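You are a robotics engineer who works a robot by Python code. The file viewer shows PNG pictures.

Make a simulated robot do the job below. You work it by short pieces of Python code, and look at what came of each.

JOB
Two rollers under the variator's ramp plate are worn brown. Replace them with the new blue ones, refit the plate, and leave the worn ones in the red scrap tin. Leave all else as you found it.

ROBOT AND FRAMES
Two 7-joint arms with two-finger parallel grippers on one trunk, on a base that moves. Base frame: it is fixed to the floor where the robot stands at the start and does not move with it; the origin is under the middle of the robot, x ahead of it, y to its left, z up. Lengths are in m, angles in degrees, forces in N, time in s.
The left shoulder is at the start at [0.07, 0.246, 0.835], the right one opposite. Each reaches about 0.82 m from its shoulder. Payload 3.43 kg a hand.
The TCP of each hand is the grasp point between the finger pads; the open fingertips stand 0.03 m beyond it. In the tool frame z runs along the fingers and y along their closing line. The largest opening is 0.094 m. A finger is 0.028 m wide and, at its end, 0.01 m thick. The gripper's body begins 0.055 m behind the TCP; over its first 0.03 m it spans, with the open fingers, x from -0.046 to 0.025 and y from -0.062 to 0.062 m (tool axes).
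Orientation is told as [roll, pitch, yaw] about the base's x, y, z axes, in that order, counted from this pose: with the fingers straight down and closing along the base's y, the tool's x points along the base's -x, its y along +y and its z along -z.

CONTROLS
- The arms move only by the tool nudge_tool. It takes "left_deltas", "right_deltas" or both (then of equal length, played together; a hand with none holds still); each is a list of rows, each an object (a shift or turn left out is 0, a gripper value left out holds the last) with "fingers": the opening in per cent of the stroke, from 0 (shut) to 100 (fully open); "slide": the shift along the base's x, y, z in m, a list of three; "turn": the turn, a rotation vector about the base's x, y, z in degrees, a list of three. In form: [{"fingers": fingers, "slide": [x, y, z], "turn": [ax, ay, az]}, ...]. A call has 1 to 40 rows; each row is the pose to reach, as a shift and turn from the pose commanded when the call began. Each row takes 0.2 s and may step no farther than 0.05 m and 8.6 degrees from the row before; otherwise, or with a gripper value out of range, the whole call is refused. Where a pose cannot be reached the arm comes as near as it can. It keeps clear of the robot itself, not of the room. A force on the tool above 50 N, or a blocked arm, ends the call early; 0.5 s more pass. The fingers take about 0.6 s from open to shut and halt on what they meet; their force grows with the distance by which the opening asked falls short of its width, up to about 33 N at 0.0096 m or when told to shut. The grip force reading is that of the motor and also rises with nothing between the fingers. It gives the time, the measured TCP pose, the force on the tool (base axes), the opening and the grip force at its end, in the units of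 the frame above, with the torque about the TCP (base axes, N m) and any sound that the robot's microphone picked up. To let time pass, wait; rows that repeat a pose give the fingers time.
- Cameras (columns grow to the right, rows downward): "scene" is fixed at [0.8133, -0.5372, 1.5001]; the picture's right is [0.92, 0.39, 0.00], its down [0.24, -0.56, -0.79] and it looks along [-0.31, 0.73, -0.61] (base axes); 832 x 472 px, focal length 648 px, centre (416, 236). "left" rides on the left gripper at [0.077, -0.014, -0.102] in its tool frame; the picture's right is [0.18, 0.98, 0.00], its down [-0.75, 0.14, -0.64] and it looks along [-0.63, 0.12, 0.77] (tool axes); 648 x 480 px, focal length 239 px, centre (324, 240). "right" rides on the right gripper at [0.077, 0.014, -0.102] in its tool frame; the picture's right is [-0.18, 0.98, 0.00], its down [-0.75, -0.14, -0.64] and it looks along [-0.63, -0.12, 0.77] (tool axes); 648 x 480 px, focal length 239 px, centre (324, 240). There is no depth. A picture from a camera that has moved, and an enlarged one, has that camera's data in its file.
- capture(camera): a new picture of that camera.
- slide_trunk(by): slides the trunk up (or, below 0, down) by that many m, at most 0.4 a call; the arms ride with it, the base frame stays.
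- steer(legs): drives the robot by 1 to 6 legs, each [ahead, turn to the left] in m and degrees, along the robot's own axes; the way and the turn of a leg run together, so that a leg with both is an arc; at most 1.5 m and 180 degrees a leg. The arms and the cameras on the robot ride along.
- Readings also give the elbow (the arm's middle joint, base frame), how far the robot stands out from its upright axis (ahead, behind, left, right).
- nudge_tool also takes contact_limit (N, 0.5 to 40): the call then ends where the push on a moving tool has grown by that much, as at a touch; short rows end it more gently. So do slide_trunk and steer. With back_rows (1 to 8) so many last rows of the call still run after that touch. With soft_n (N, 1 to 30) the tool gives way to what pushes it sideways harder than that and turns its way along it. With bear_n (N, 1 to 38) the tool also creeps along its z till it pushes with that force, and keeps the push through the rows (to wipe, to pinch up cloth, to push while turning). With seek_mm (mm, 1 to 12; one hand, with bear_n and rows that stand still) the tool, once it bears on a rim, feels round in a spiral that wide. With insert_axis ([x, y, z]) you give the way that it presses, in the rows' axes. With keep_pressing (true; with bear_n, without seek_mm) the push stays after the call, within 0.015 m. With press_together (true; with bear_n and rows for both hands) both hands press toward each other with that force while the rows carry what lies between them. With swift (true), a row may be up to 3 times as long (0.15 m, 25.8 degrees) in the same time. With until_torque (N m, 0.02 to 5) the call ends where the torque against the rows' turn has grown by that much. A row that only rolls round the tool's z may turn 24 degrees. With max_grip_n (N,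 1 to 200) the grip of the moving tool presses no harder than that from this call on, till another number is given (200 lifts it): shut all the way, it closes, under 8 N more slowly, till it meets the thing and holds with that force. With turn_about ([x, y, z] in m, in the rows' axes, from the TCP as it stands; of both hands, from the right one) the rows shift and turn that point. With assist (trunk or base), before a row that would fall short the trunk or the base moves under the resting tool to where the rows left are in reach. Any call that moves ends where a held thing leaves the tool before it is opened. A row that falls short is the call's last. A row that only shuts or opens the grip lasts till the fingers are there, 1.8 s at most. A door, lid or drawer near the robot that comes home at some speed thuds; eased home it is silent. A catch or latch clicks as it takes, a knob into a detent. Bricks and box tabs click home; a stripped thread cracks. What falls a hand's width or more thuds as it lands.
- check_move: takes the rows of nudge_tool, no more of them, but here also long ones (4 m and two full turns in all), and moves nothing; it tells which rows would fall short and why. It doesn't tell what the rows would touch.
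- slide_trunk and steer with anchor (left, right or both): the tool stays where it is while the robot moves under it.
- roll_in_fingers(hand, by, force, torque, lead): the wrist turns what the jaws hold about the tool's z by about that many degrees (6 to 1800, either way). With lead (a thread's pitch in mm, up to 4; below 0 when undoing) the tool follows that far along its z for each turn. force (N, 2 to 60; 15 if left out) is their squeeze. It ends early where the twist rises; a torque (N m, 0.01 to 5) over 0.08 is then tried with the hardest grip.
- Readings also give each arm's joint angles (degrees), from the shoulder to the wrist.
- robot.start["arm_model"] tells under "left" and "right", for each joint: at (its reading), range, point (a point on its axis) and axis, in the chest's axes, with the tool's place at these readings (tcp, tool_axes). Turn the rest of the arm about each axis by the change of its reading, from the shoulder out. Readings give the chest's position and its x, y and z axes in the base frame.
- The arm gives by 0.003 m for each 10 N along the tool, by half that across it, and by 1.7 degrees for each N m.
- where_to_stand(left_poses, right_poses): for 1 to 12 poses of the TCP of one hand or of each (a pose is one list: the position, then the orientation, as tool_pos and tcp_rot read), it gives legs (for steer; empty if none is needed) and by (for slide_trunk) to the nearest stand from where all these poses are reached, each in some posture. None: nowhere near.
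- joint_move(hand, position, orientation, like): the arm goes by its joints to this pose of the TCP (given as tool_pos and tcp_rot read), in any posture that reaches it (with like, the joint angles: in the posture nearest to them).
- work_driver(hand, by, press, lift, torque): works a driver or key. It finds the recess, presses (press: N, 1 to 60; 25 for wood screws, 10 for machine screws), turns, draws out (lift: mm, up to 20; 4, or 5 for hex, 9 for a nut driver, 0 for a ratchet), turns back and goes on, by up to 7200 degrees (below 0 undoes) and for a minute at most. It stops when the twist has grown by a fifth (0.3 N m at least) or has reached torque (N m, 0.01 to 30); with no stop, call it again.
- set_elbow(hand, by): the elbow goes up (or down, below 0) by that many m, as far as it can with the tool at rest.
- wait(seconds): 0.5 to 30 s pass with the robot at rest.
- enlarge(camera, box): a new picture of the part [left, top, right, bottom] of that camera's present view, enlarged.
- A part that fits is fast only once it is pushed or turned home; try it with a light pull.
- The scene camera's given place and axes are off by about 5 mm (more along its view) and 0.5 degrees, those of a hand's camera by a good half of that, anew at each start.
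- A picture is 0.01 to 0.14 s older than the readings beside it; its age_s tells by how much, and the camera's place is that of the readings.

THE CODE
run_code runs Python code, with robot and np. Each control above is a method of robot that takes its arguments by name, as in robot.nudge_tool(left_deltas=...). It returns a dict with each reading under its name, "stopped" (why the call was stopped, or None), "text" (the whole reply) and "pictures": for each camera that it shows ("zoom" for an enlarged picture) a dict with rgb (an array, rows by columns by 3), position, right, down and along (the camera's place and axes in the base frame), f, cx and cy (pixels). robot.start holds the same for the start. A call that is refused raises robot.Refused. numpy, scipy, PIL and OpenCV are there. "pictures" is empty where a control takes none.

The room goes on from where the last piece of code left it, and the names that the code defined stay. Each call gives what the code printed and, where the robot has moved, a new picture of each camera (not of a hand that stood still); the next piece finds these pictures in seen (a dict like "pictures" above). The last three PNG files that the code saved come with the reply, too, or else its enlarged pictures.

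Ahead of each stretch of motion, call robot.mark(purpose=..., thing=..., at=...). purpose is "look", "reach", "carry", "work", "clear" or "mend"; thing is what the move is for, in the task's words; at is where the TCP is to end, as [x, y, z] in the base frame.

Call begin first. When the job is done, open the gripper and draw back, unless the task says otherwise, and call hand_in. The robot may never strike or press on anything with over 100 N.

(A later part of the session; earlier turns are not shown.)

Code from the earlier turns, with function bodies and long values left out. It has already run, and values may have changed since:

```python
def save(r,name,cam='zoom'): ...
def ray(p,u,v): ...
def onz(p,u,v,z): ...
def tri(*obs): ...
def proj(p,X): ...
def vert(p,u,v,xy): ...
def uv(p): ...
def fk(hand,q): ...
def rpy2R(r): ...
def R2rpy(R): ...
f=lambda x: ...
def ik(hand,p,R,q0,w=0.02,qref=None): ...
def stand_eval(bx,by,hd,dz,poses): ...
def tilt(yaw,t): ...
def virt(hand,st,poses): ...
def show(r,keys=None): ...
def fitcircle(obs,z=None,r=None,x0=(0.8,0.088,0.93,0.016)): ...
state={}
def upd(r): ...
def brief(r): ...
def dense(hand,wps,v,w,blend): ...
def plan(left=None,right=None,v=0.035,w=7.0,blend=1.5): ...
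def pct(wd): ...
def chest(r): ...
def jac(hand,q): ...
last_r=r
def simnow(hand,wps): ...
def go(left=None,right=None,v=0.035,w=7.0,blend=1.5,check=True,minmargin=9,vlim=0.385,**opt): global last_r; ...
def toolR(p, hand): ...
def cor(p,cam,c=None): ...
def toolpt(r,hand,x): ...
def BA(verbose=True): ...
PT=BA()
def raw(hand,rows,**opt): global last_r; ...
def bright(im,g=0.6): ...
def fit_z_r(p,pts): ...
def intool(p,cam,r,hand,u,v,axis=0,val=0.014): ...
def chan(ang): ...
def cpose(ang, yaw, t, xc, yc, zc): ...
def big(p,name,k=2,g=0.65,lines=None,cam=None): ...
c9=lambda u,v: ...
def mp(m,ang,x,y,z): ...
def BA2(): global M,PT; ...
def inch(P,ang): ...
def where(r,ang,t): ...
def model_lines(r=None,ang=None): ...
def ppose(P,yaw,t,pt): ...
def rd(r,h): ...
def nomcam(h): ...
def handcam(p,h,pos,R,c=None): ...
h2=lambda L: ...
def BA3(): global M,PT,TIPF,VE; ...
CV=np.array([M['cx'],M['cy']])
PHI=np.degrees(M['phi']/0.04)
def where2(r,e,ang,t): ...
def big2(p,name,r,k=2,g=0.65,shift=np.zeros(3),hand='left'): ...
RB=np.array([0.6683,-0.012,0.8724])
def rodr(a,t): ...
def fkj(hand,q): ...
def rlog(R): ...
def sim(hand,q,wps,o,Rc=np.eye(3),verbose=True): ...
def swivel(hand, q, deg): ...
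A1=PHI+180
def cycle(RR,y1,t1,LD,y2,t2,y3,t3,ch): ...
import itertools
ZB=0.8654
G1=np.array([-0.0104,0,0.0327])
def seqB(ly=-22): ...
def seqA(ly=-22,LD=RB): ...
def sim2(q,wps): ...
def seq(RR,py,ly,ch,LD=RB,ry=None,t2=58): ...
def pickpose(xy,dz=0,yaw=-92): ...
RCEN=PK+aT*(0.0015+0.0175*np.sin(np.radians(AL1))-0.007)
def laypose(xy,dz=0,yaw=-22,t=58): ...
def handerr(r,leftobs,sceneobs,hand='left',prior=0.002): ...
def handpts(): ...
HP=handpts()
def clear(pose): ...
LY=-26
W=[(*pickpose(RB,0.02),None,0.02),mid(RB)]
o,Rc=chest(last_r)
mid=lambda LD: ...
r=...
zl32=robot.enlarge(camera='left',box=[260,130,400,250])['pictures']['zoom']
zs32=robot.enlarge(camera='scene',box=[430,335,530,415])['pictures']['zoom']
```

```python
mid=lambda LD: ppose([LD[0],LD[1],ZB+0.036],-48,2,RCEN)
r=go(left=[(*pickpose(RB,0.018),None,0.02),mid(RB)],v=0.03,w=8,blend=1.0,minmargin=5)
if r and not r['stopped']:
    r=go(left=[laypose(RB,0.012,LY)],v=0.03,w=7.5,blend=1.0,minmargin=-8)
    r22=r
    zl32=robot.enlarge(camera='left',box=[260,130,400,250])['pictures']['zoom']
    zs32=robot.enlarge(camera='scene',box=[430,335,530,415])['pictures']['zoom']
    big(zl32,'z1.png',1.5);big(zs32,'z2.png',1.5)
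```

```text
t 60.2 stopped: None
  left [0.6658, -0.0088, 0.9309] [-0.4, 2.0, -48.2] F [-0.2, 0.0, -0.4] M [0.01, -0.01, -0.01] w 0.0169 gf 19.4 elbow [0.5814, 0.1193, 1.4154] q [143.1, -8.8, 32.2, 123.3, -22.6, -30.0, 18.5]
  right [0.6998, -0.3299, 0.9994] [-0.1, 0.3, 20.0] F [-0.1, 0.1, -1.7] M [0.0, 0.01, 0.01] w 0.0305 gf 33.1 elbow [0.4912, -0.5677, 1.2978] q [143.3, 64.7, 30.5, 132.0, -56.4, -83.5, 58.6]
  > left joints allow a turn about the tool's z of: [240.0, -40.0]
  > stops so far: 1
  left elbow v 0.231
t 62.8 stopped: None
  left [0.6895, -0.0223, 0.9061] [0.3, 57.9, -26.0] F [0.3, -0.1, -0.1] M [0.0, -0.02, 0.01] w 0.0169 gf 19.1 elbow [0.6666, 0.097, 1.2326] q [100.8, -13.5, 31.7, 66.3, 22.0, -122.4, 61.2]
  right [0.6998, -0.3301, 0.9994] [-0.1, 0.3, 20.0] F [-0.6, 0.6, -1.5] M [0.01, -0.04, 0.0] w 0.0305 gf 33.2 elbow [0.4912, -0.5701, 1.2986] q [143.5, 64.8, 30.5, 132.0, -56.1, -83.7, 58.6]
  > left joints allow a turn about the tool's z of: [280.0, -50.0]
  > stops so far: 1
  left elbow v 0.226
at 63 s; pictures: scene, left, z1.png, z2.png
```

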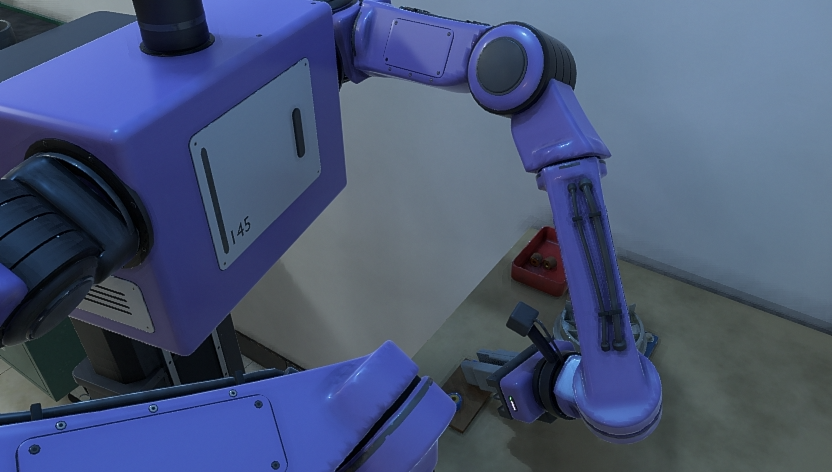

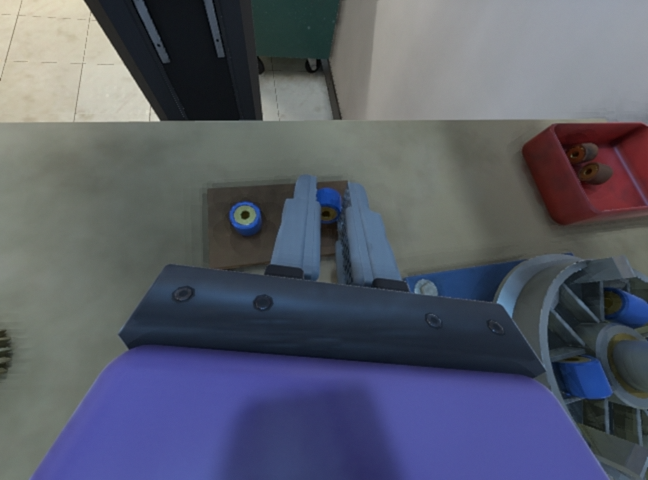

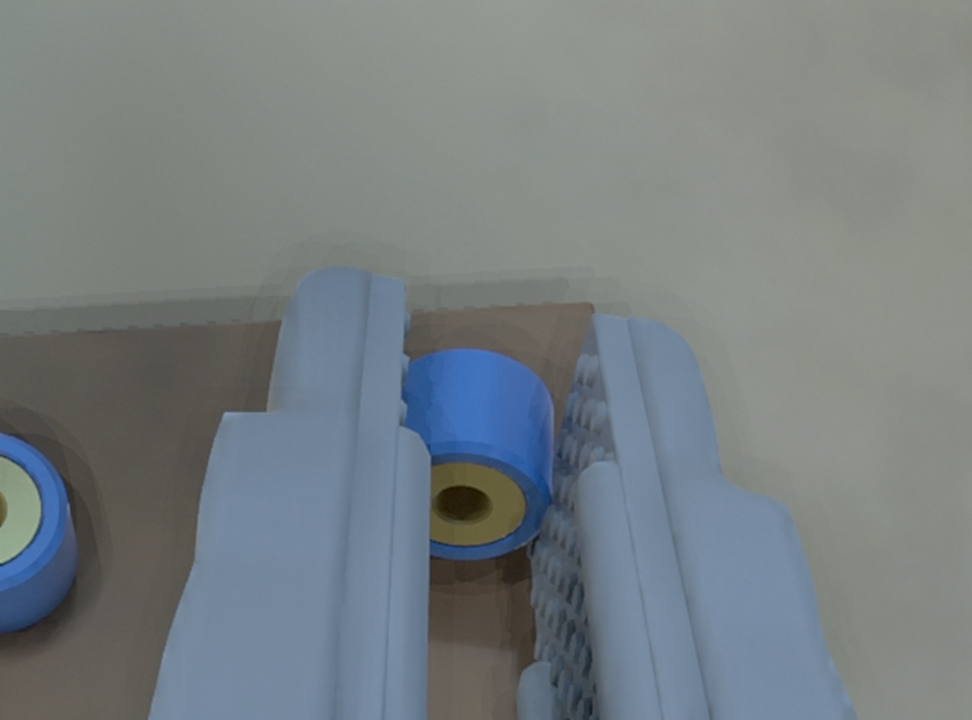

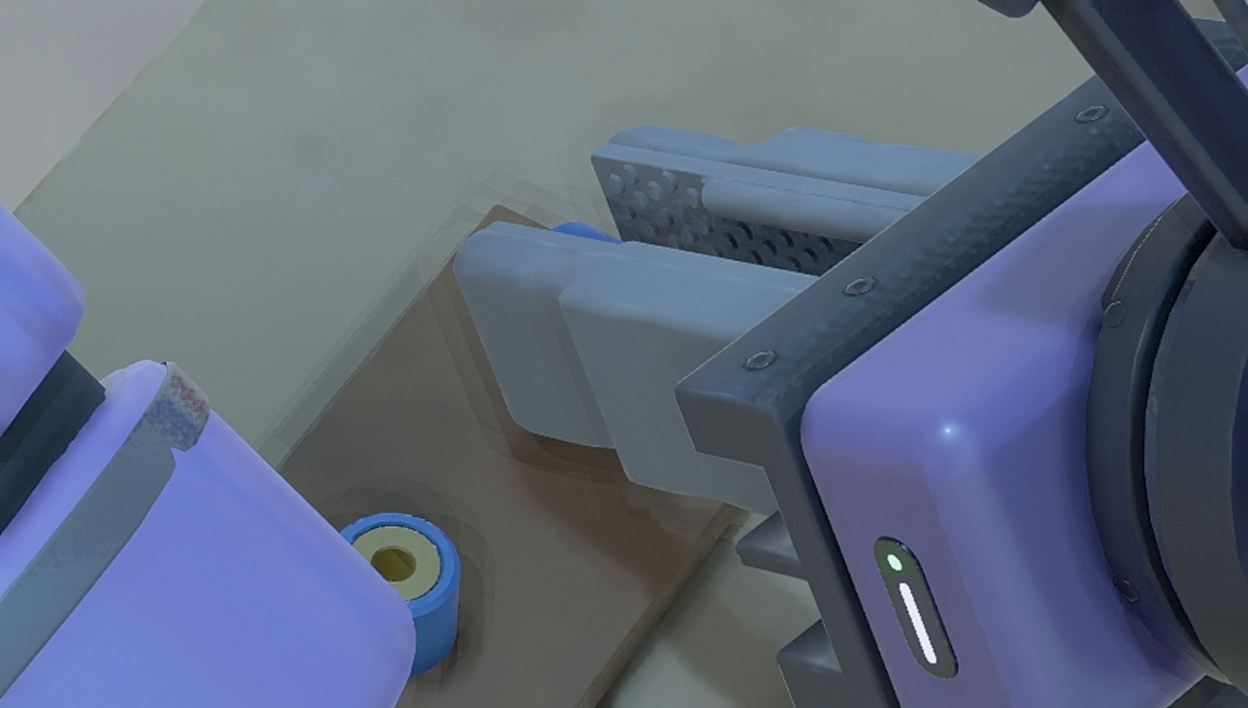

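```python
sh=np.array([-0.001,-0.004,0])
r=raw('left',[{'slide':(sh*s+[0,0,-z]).tolist()} for s,z in ((0.6,0.004),(1,0.0075),(1,0.0095),(1,0.011),(1,0.012),(1,0.013))],contact_limit=2.5)
print('roller centre',toolpt(r,'left',RCEN),'finger corner',toolpt(r,'left',[-0.014,0,0.03]))
```

```text
t 65.0 stopped: stopped in row 6 (left hand): the force on the tool changed by as much as was asked; the commanded pose now lies on the row's line, as far along as the tool got
  left [0.6891, -0.026, 0.8945] [0.3, 57.9, -26.0] F [-0.2, 0.4, 2.1] M [0.04, 0.03, -0.03] w 0.0169 gf 19.0 elbow [0.6703, 0.0967, 1.2136] q [97.8, -12.6, 34.4, 64.3, 19.5, -123.7, 63.8]
  right [0.6996, -0.33, 0.9994] [-0.1, 0.3, 20.0] F [-0.7, 0.0, -1.2] M [-0.02, 0.0, -0.01] w 0.0305 gf 33.3 elbow [0.494, -0.5693, 1.2989] q [144.1, 64.8, 30.5, 132.0, -55.5, -84.1, 58.6]
  > left joints allow a turn about the tool's z of: [280.0, -60.0]
  > stops so far: 1
  > stopped in row 6 (left hand): the force on the tool changed by as much as was asked; the commanded pose now lies on the row's line, as far along as the tool got
roller centre [ 0.66858175 -0.0158216   0.87578089] finger corner [ 0.67301418 -0.01797965  0.86669855]
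at 65 s; pictures: scene, left
```

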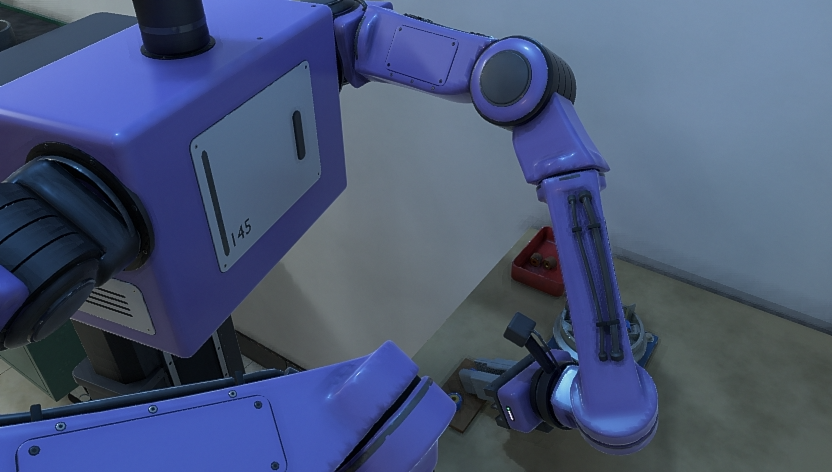

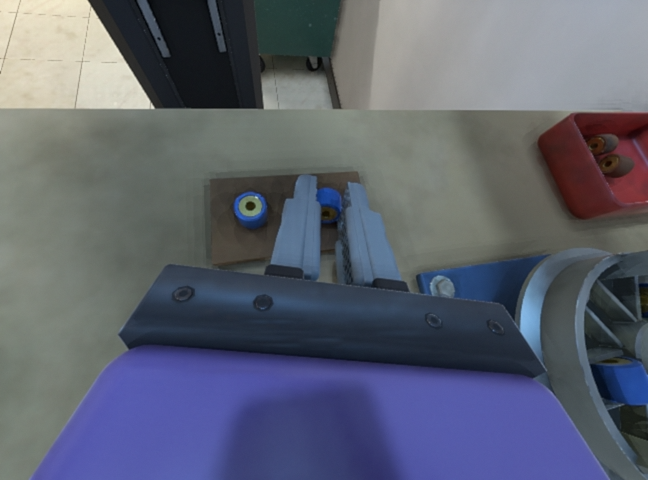

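```python
robot.mark(purpose='clear',thing='new blue roller, laid on its side',at=[0.689,-0.026,0.895])
r=raw('left',[{'fingers':pct(0.0225)},{'fingers':pct(0.0225)},{'fingers':pct(0.0225)}]);r23=r
zl33=robot.enlarge(camera='left',box=[260,130,400,250])['pictures']['zoom']
big(zl33,'z1.png',1.5)
```

```text
t 65.9 stopped: None
  left [0.6883, -0.0267, 0.8941] [0.3, 57.9, -26.0] F [-0.4, -0.5, 0.6] M [0.0, 0.02, 0.0] w 0.0226 gf 0.1 elbow [0.6696, 0.099, 1.2162] q [97.9, -12.5, 34.4, 64.5, 19.4, -123.5, 63.7]
  right [0.6998, -0.3301, 0.9994] [-0.1, 0.3, 20.0] F [0.2, 0.3, -0.9] M [0.01, 0.0, -0.04] w 0.0305 gf 32.7 elbow [0.494, -0.5693, 1.2989] q [144.1, 64.8, 30.5, 132.0, -55.5, -84.1, 58.6]
  > left joints allow a turn about the tool's z of: [280.0, -60.0]
  > stops so far: 1
at 66 s; pictures: scene, left, z1.png
```

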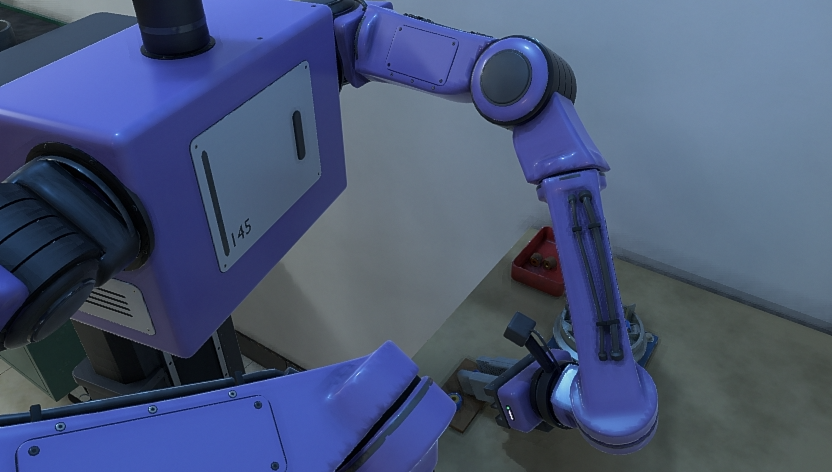

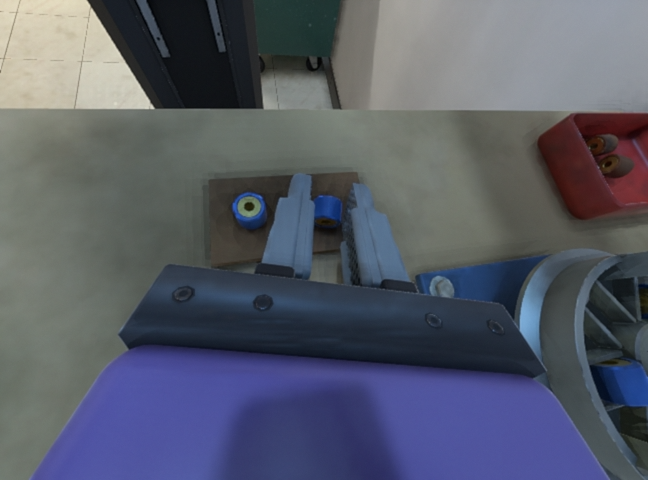

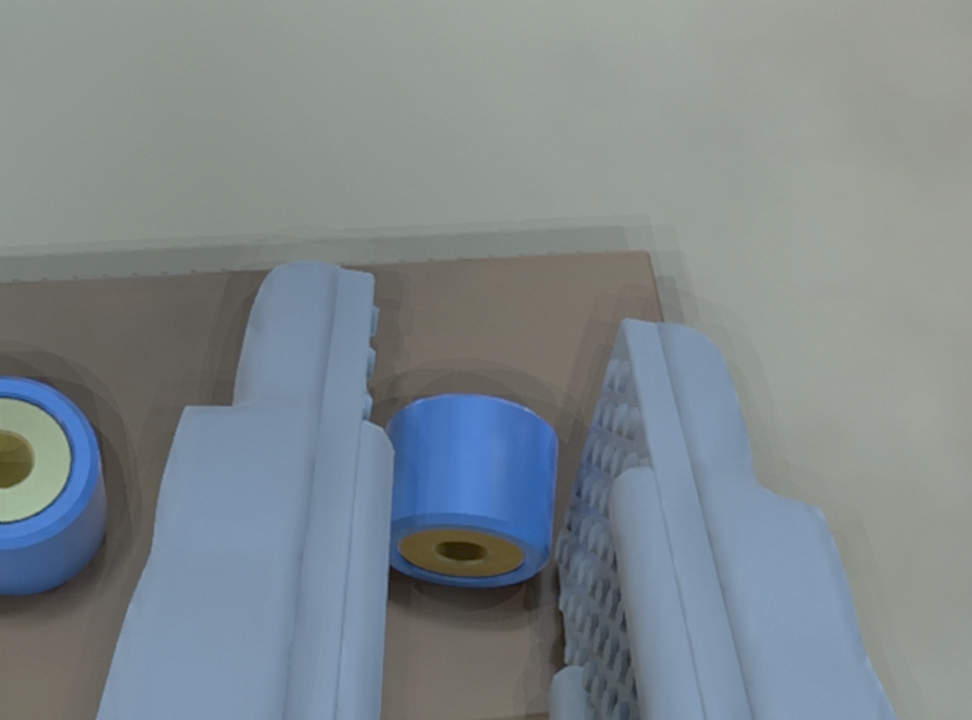

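```python
def lc(p,r,e=np.zeros(3)): return handcam(p,'left',np.array(r['left_tool_pos'])+e,rpy2R(r['left_tcp_rot']))
F=onz(lc(zl33,r23),461/1.5,551/1.5,ZB+0.009)
ax=np.array([np.cos(np.radians(LY)),np.sin(np.radians(LY)),0]);LC=F-ax*0.007;print(LC)
p,R=state['left'][:2]
W=[(p+[0,0,0.022],R,None,0.018),(*ppose(LC+[0,0,0.035],20,32,G1),pct(0.024)),ppose(LC+[0,0,0.024],LY+90,18,G1)]
simnow('left',W+[ppose(LC,LY+90,18,G1)]);print([clear(w) for w in W],clear(ppose(LC,LY+90,18,G1)))
robot.mark(purpose='reach',thing='new blue roller, by its end faces',at=ppose(LC,LY+90,18,G1)[0].round(4).tolist())
r=go(left=W,v=0.03,w=7.5,blend=1.2,minmargin=7)
if r:
    r24=r
    zl34=robot.enlarge(camera='left',box=[260,110,400,230])['pictures']['zoom']
    zs34=robot.enlarge(camera='scene',box=[430,335,530,415])['pictures']['zoom']
    big(zl34,'z1.png',2);big(zs34,'z2.png',1.5)
```

```text
[ 0.67127718 -0.01740829  0.8744    ]
   [ 0.688 -0.027  0.916] [  0.  58. -26.] q [ 102.  -12.   35.   68.   21. -124.   65.] elbow [0.67 0.1  1.23] vmax 0.231 margin 11 q6min 124
   [ 0.679 -0.014  0.943] [ 0. 32. 20.] q [126.   9.  33. 106.   5. -63.  68.] elbow [0.64 0.21 1.35] vmax 0.326 margin 14 q6min 63
   [ 0.671 -0.017  0.933] [-0. 18. 64.] q [140.   1.  26. 124.   8. -25.  89.] elbow [0.6  0.17 1.4 ] vmax 0.326 margin 20 q6min 25
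   [ 0.671 -0.017  0.909] [-0. 18. 64.] q [136.  -0.  25. 122.   7. -21.  87.] elbow [0.61 0.16 1.39] vmax 0.281 margin 21 q6min 21
[(32, 44), (37, 104), (49, 111)] (37, 87)
t 69.6 stopped: None
  left [0.6717, -0.016, 0.9321] [-0.2, 17.7, 63.9] F [0.1, 0.1, 0.5] M [0.01, 0.0, 0.05] w 0.0241 gf 0.1 elbow [0.595, 0.1669, 1.4045] q [140.5, 0.4, 26.1, 123.8, 9.5, -24.8, 87.9]
  right [0.6996, -0.3301, 0.9994] [-0.1, 0.3, 20.0] F [0.6, 0.0, -2.7] M [0.01, 0.03, 0.01] w 0.0305 gf 32.8 elbow [0.4917, -0.569, 1.2957] q [144.2, 64.8, 30.5, 132.0, -55.4, -84.2, 58.6]
  > left joints allow a turn about the tool's z of: [330.0, -100.0]
  > stops so far: 1
  left elbow v 0.28
at 70 s; pictures: scene, left, z1.png, z2.png
```

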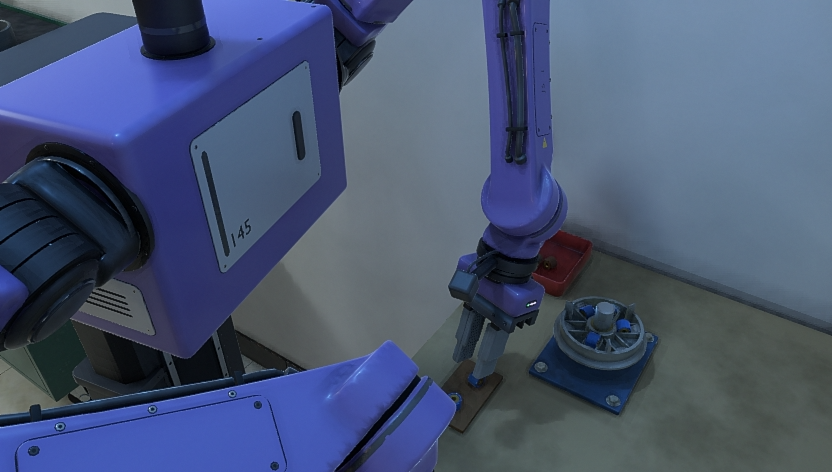

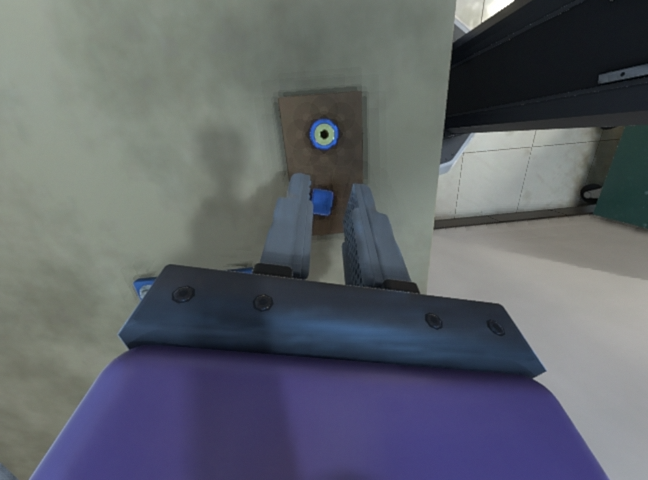

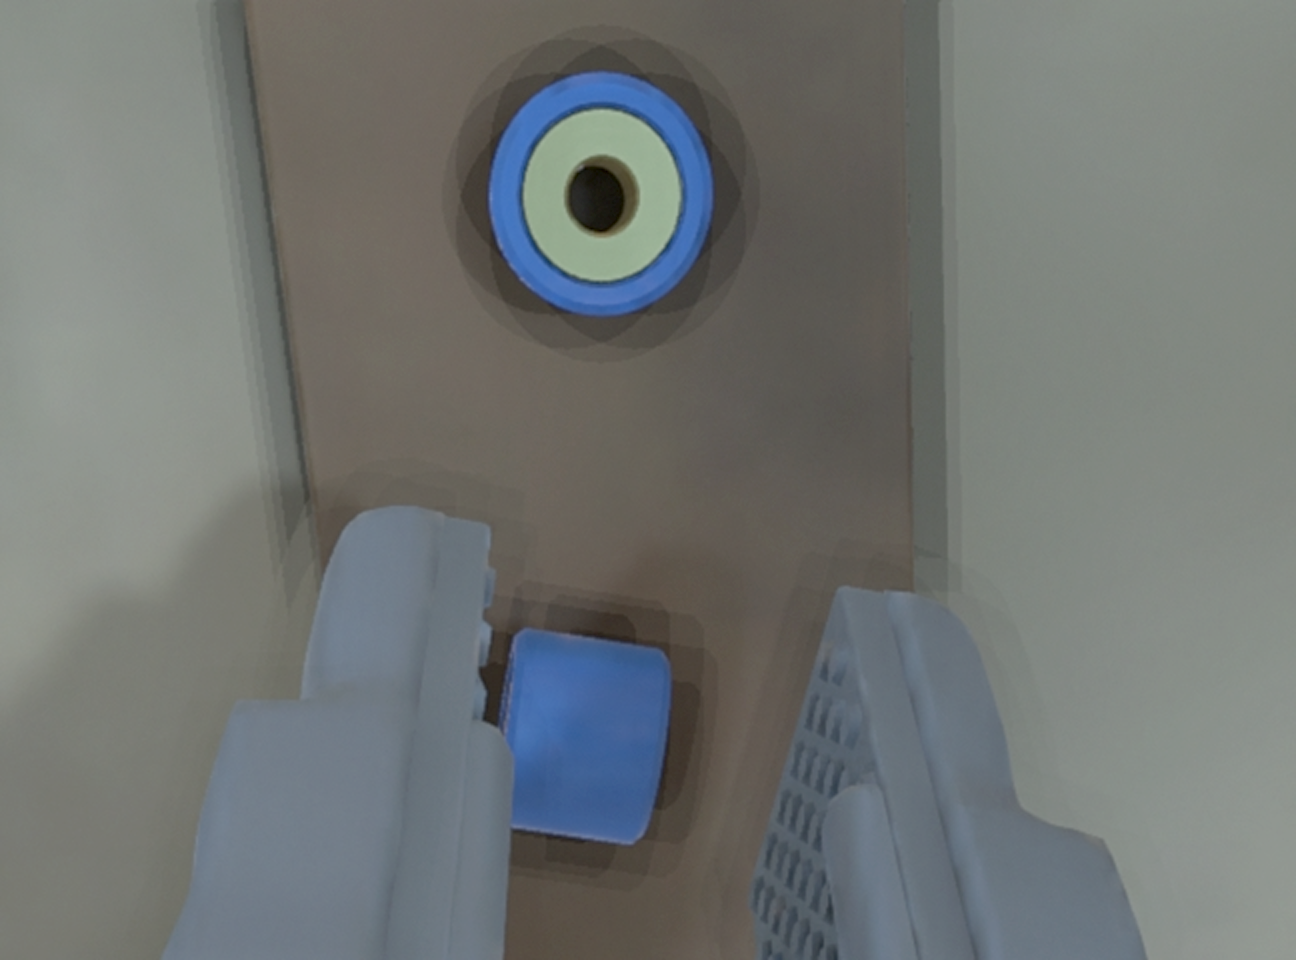

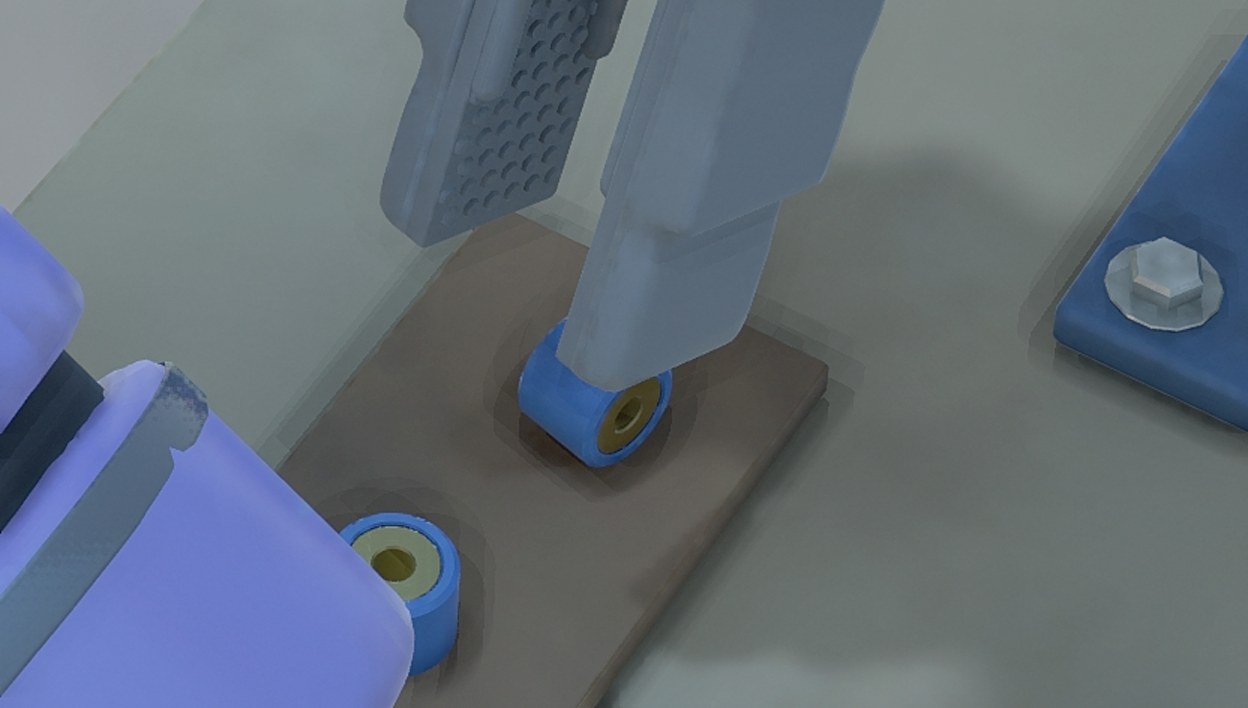

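```python
G1=np.array([-0.0102,0,0.033]);G2=np.array([0.0102,0,0.033])
e=handerr(r24,[(zl34,PT['A'],602/2,196/2)],[(zs34,1,1,425/1.5,247/1.5),(zs34,-1,1,555/1.5,194/1.5)])
q=lc(zl34,r24,e);zr_=ZB+0.009
P=[onz(q,u/2,v/2,zr_) for u,v in ((524,630),(660,648),(512,828),(632,843))]
axd=(P[1]-P[0]+P[3]-P[2]);axang=np.degrees(np.arctan2(axd[1],axd[0]));print('axis',axang,'dia',np.linalg.norm(P[0]-P[2]))
cen=onz(q,584/2,738/2,zr_);Fs=onz(cor(zs34,'scene'),629/1.5,414/1.5,zr_);print(cen,Fs-ax*0.007)
LC=(cen+Fs-ax*0.007)/2
true=np.array(r24['left_tool_pos'])+e
d=ppose(LC,LY+90,18,G1)[0]-true;print(d)
rows=[{'slide':[d[0]*min(1,2*s),d[1]*min(1,2*s),d[2]*s]} for s in (0.15,0.35,0.55,0.75,0.9,1.0)]
if abs(((axang-LY+90)%180)-90)<6:
    r=raw('left',rows,contact_limit=4)
    if not r['stopped']:
        r=raw('left',[{'fingers':0},{'fingers':0}],max_grip_n=200)
    r25=r
    zl35=robot.enlarge(camera='left',box=[280,160,388,241])['pictures']['zoom']
    zs35=robot.enlarge(camera='scene',box=[430,335,530,415])['pictures']['zoom']
    big(zl35,'z1.png',1.5);big(zs35,'z2.png',1.5)
```

```text
hand err mm [ 0.3 -1.1  0.4] res [ 0.5 -0.4 -1.   0.1 -0.1 -0.2]
axis 155.94541596806692 dia 0.01852269100722196
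[ 0.67251229 -0.0174435   0.8744    ] [ 0.67231703 -0.0170423   0.8744    ]
[ 0.00064735  0.00027767 -0.02357171]
t 71.2 stopped: None
  left [0.6718, -0.0177, 0.9084] [-0.1, 17.7, 63.8] F [0.2, 0.6, 0.5] M [-0.01, 0.04, -0.05] w 0.0241 gf 0.0 elbow [0.6125, 0.1591, 1.3876] q [136.1, -0.9, 25.3, 122.0, 8.6, -21.6, 86.0]
  right [0.6997, -0.33, 0.9994] [-0.1, 0.3, 20.0] F [0.7, -0.1, -1.0] M [0.03, 0.02, 0.05] w 0.0305 gf 32.5 elbow [0.4917, -0.569, 1.2957] q [144.2, 64.8, 30.5, 132.0, -55.4, -84.2, 58.6]
  > left joints allow a turn about the tool's z of: [330.0, -100.0]
  > stops so far: 1
t 71.9 stopped: None
  left [0.6727, -0.0164, 0.9089] [-0.1, 17.7, 63.8] F [0.4, 0.3, -0.4] M [-0.02, -0.04, -0.05] w 0.0128 gf 32.7 elbow [0.6074, 0.1627, 1.3883] q [136.1, -0.8, 25.2, 122.1, 8.5, -21.6, 85.9]
  right [0.6997, -0.33, 0.9994] [-0.1, 0.3, 20.0] F [0.3, -0.6, -0.4] M [0.01, 0.02, -0.02] w 0.0305 gf 32.9 elbow [0.4917, -0.569, 1.2957] q [144.2, 64.8, 30.5, 132.0, -55.4, -84.2, 58.6]
  > left joints allow a turn about the tool's z of: [330.0, -100.0]
  > stops so far: 1
at 72 s; pictures: scene, left, z1.png, z2.png
```

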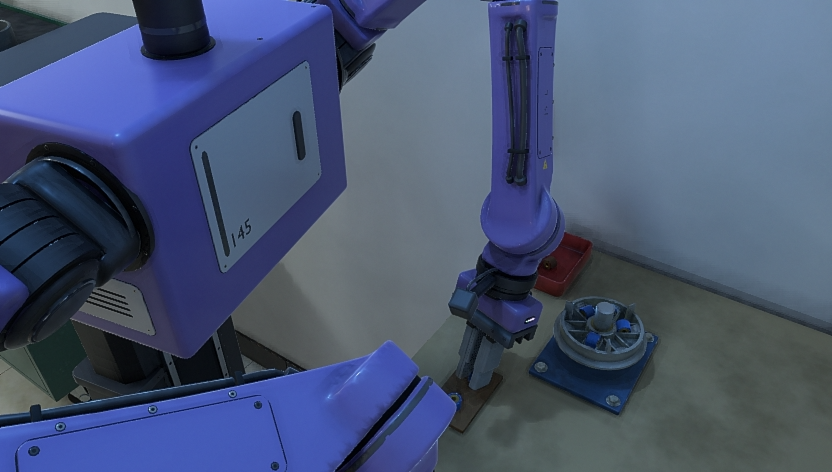

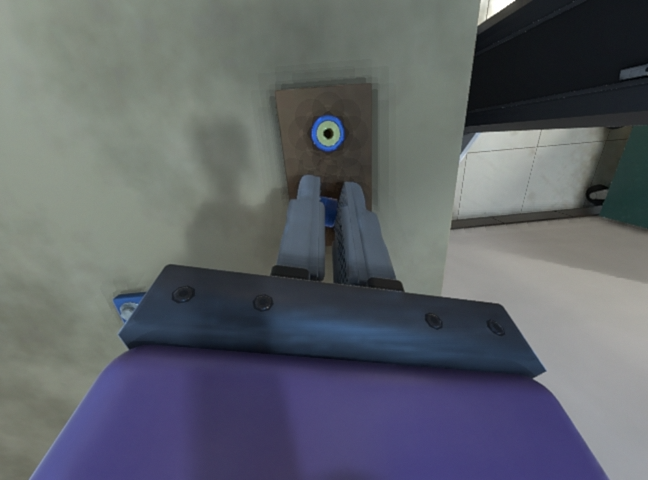

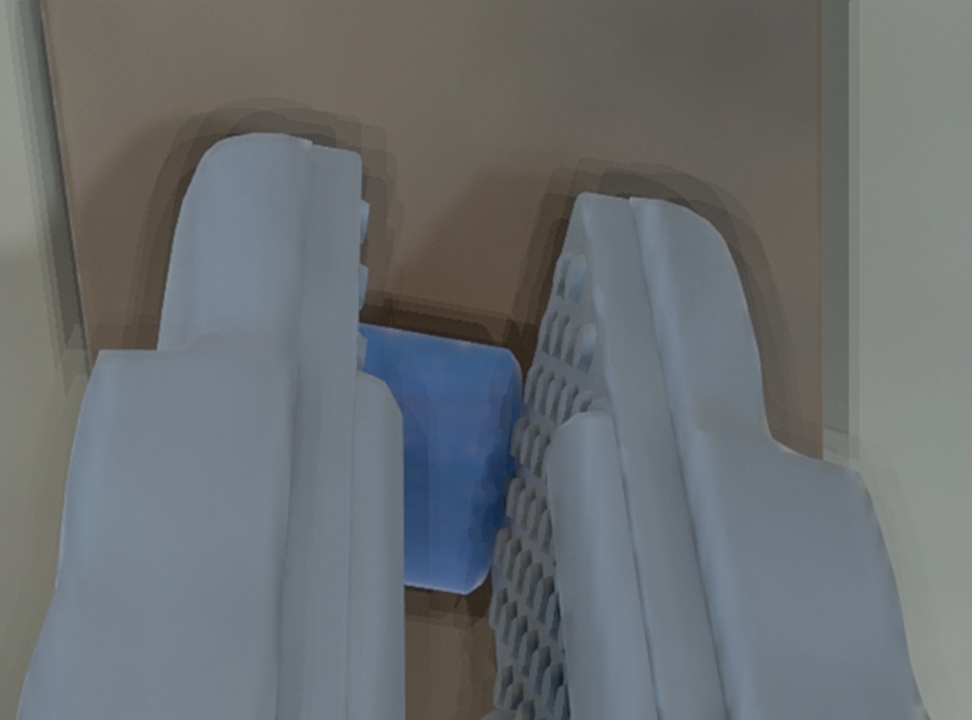

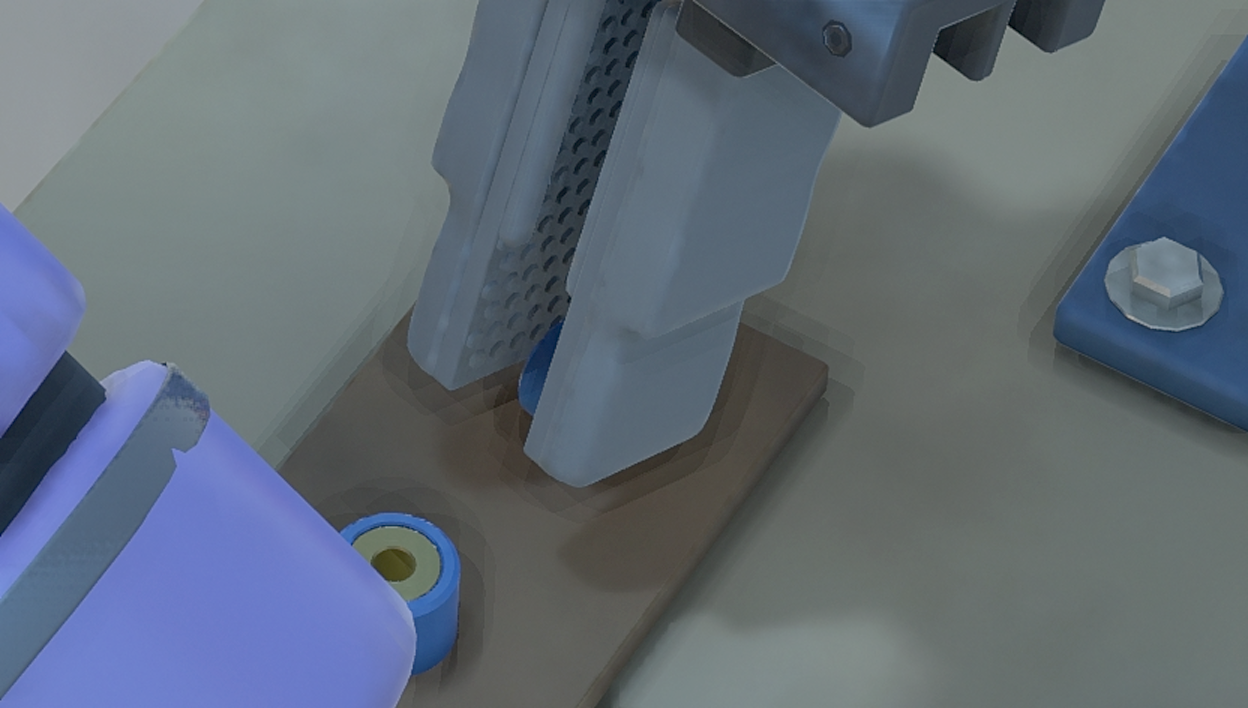

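```python
p,R=state['left'][:2]
hv=cpose(A1,PHI,18,24.3,0.2,30)
W=[(p+[0.002,0.004,0.045],R),(hv[0]+[-0.035,-0.02,0.022],tilt(PHI+10,18)),(hv[0]+[0,0,0.014],hv[1],None,0.022),(*hv,None,0.015)]
simnow('left',W+[cpose(A1,PHI,18,24.3,0.2,1)])
robot.mark(purpose='carry',thing='new blue roller',at=cpose(A1,PHI,18,24.3,0.2,1.5)[0].round(4).tolist())
r=go(left=W,v=0.03,w=7.5,blend=1.2,minmargin=7)
if r:
    r26=r;where(r,A1,18)
    zl36=robot.enlarge(camera='left',box=[280,150,388,231])['pictures']['zoom']
    zl36b=robot.enlarge(camera='left',box=[205,110,421,270])['pictures']['zoom']
    zs36=robot.enlarge(camera='scene',box=[545,275,655,360])['pictures']['zoom']
    big2(zl36,'z1.png',r);big2(zl36b,'z2.png',r);big(zs36,'z3.png',1.5,lines=model_lines(r),cam='scene')
```

```text
[ 0.675 -0.012  0.954] [-0. 18. 64.] q [144.   2.  26. 125.  11. -29.  89.] elbow [0.58 0.17 1.42] vmax 0.284 margin 19 q6min 24
   [0.738 0.06  0.999] [ 0. 18. 29.] q [142.  13.  23. 110.   2. -61.  70.] elbow [0.59 0.23 1.41] vmax 0.341 margin 21 q6min 33
   [0.773 0.08  0.991] [ 0. 18. 19.] q [136.  14.  23. 100.  -0. -69.  62.] elbow [0.61 0.23 1.38] vmax 0.348 margin 30 q6min 64
   [0.773 0.08  0.977] [ 0. 18. 19.] q [134.  13.  23. 100.  -1. -67.  62.] elbow [0.61 0.23 1.38] vmax 0.348 margin 36 q6min 67
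   [0.773 0.08  0.948] [ 0. 18. 19.] q [130.  12.  22.  99.  -3. -63.  60.] elbow [0.63 0.23 1.36] vmax 0.347 margin 35 q6min 63
t 74.6 stopped: None
  left [0.7726, 0.079, 0.9773] [0.0, 18.5, 19.1] F [0.2, 0.7, -0.1] M [-0.02, 0.03, -0.01] w 0.0128 gf 32.8 elbow [0.6139, 0.2311, 1.3814] q [134.1, 13.1, 22.9, 99.9, -0.8, -66.9, 61.6]
  right [0.6997, -0.33, 0.9994] [-0.1, 0.3, 20.0] F [-0.1, -0.4, -1.5] M [-0.01, 0.0, -0.01] w 0.0305 gf 33.4 elbow [0.4946, -0.5706, 1.2977] q [144.0, 64.7, 30.5, 132.0, -55.7, -84.0, 58.6]
  > left joints allow a turn about the tool's z of: [320.0, -140.0]
  > stops so far: 1
  left elbow v 0.347
  corners [[25.6, 7.1, 30.0], [25.7, -5.7, 30.0]]
at 75 s; pictures: scene, left, z1.png, z2.png, z3.png
```

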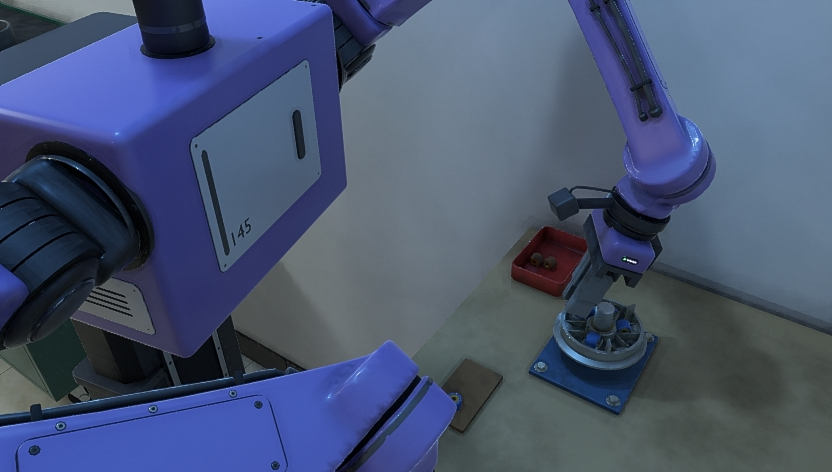

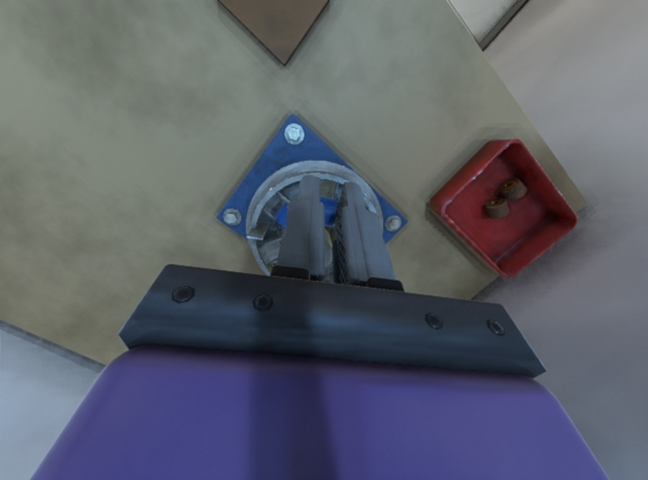

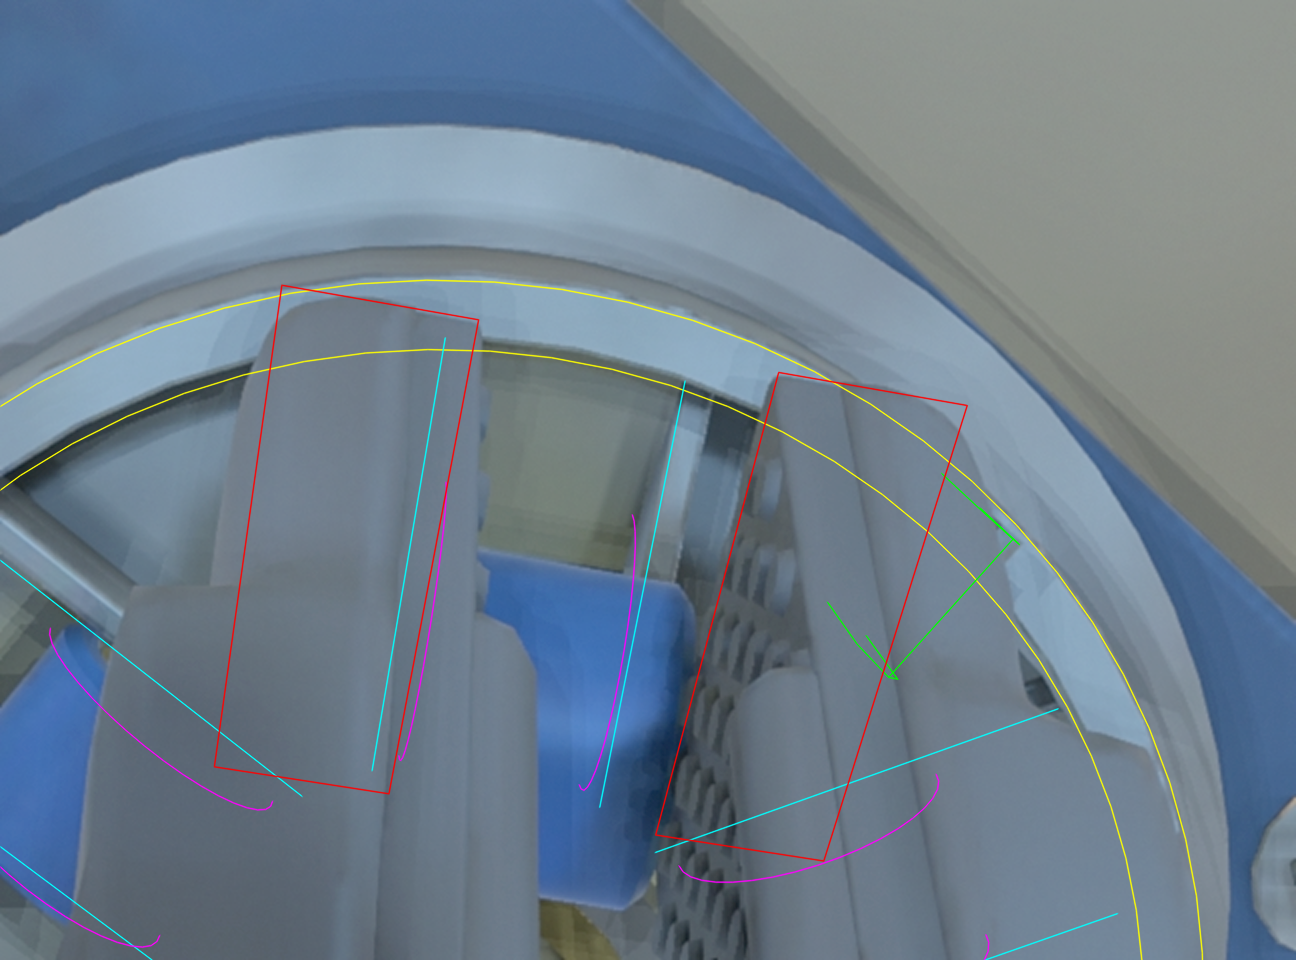

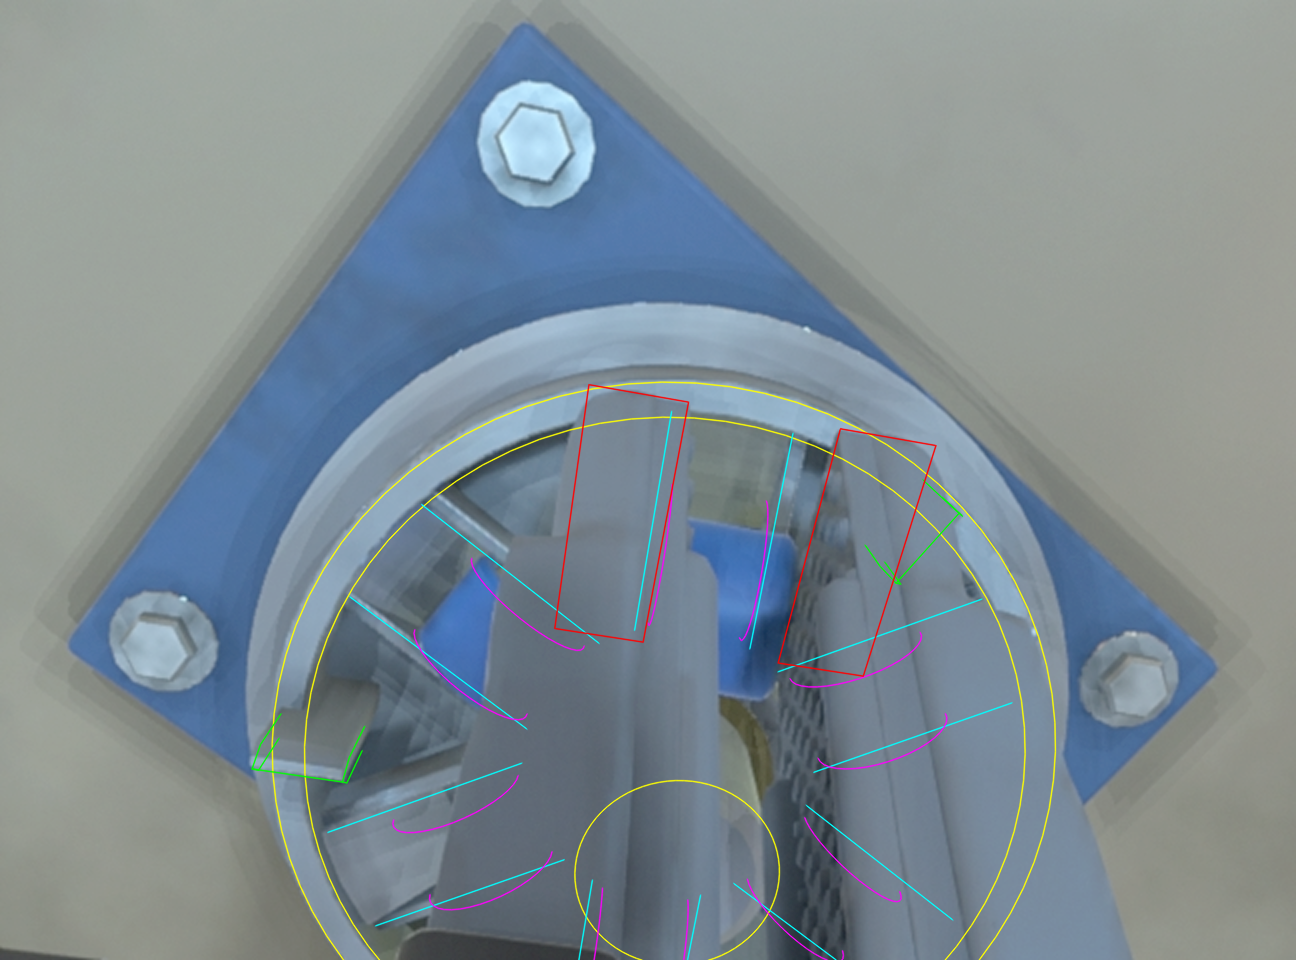

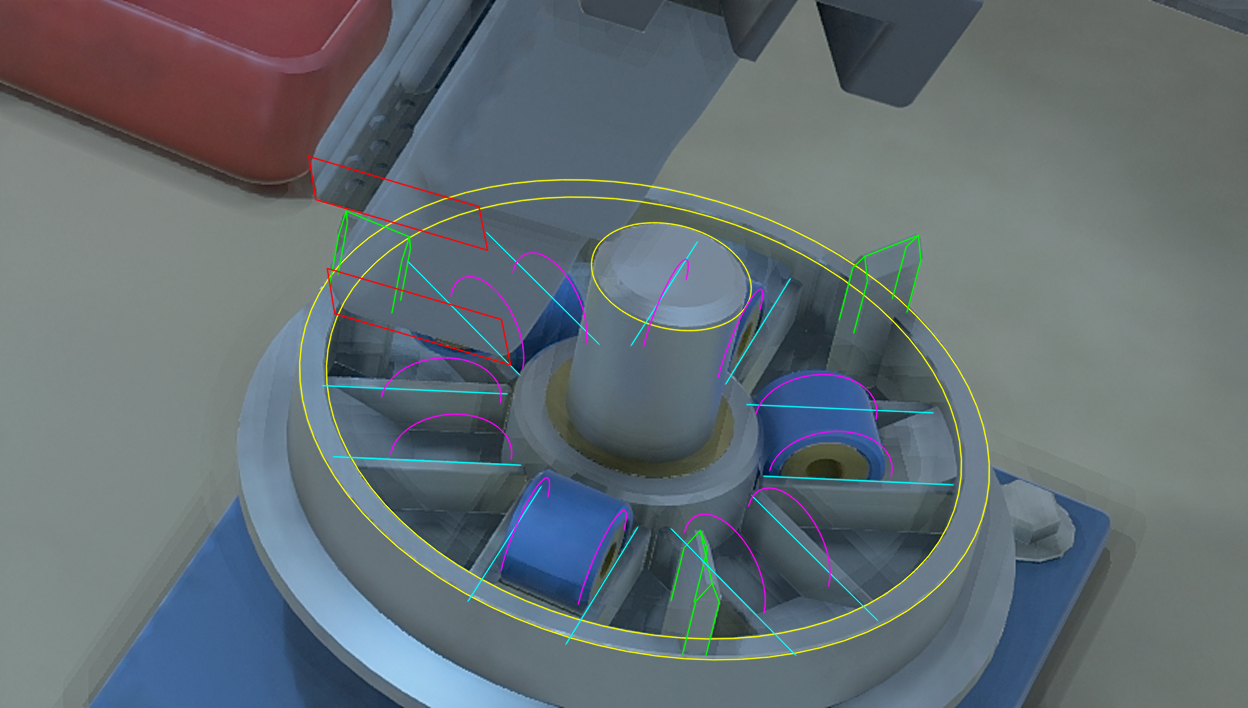

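```python
er,et=chan(A1)
d=-er*0.0013-et*0.0008
rows=[{'slide':(d+[0,0,-z]).tolist(),'turn':[0,0,-0.3]} for z in (0.004,0.009,0.014,0.018,0.021,0.024,0.0265,0.0282)]
r=raw('left',rows,contact_limit=5);r27=r;where(r,A1,18)
zl37=robot.enlarge(camera='left',box=[280,160,388,241])['pictures']['zoom']
zs37=robot.enlarge(camera='scene',box=[545,275,655,360])['pictures']['zoom']
big2(zl37,'z1.png',r);big(zs37,'z2.png',1.5)
```

```text
t 76.8 stopped: None
  left [0.7747, 0.0802, 0.9474] [-0.1, 18.4, 18.7] F [-0.2, 0.4, 0.4] M [-0.02, 0.01, 0.02] w 0.0128 gf 32.8 elbow [0.6265, 0.2314, 1.3593] q [129.8, 12.9, 22.7, 98.5, -3.5, -63.7, 60.3]
  right [0.6998, -0.3299, 0.9994] [-0.1, 0.3, 20.0] F [-0.1, -0.1, -1.7] M [0.02, 0.01, 0.0] w 0.0305 gf 32.8 elbow [0.4946, -0.5706, 1.2977] q [144.0, 64.8, 30.5, 132.0, -55.6, -84.0, 58.6]
  > left joints allow a turn about the tool's z of: [310.0, -140.0]
  > stops so far: 1
  corners [[23.2, 6.7, 0.1], [23.2, -6.1, 0.1]]
at 77 s; pictures: scene, left, z1.png, z2.png
```

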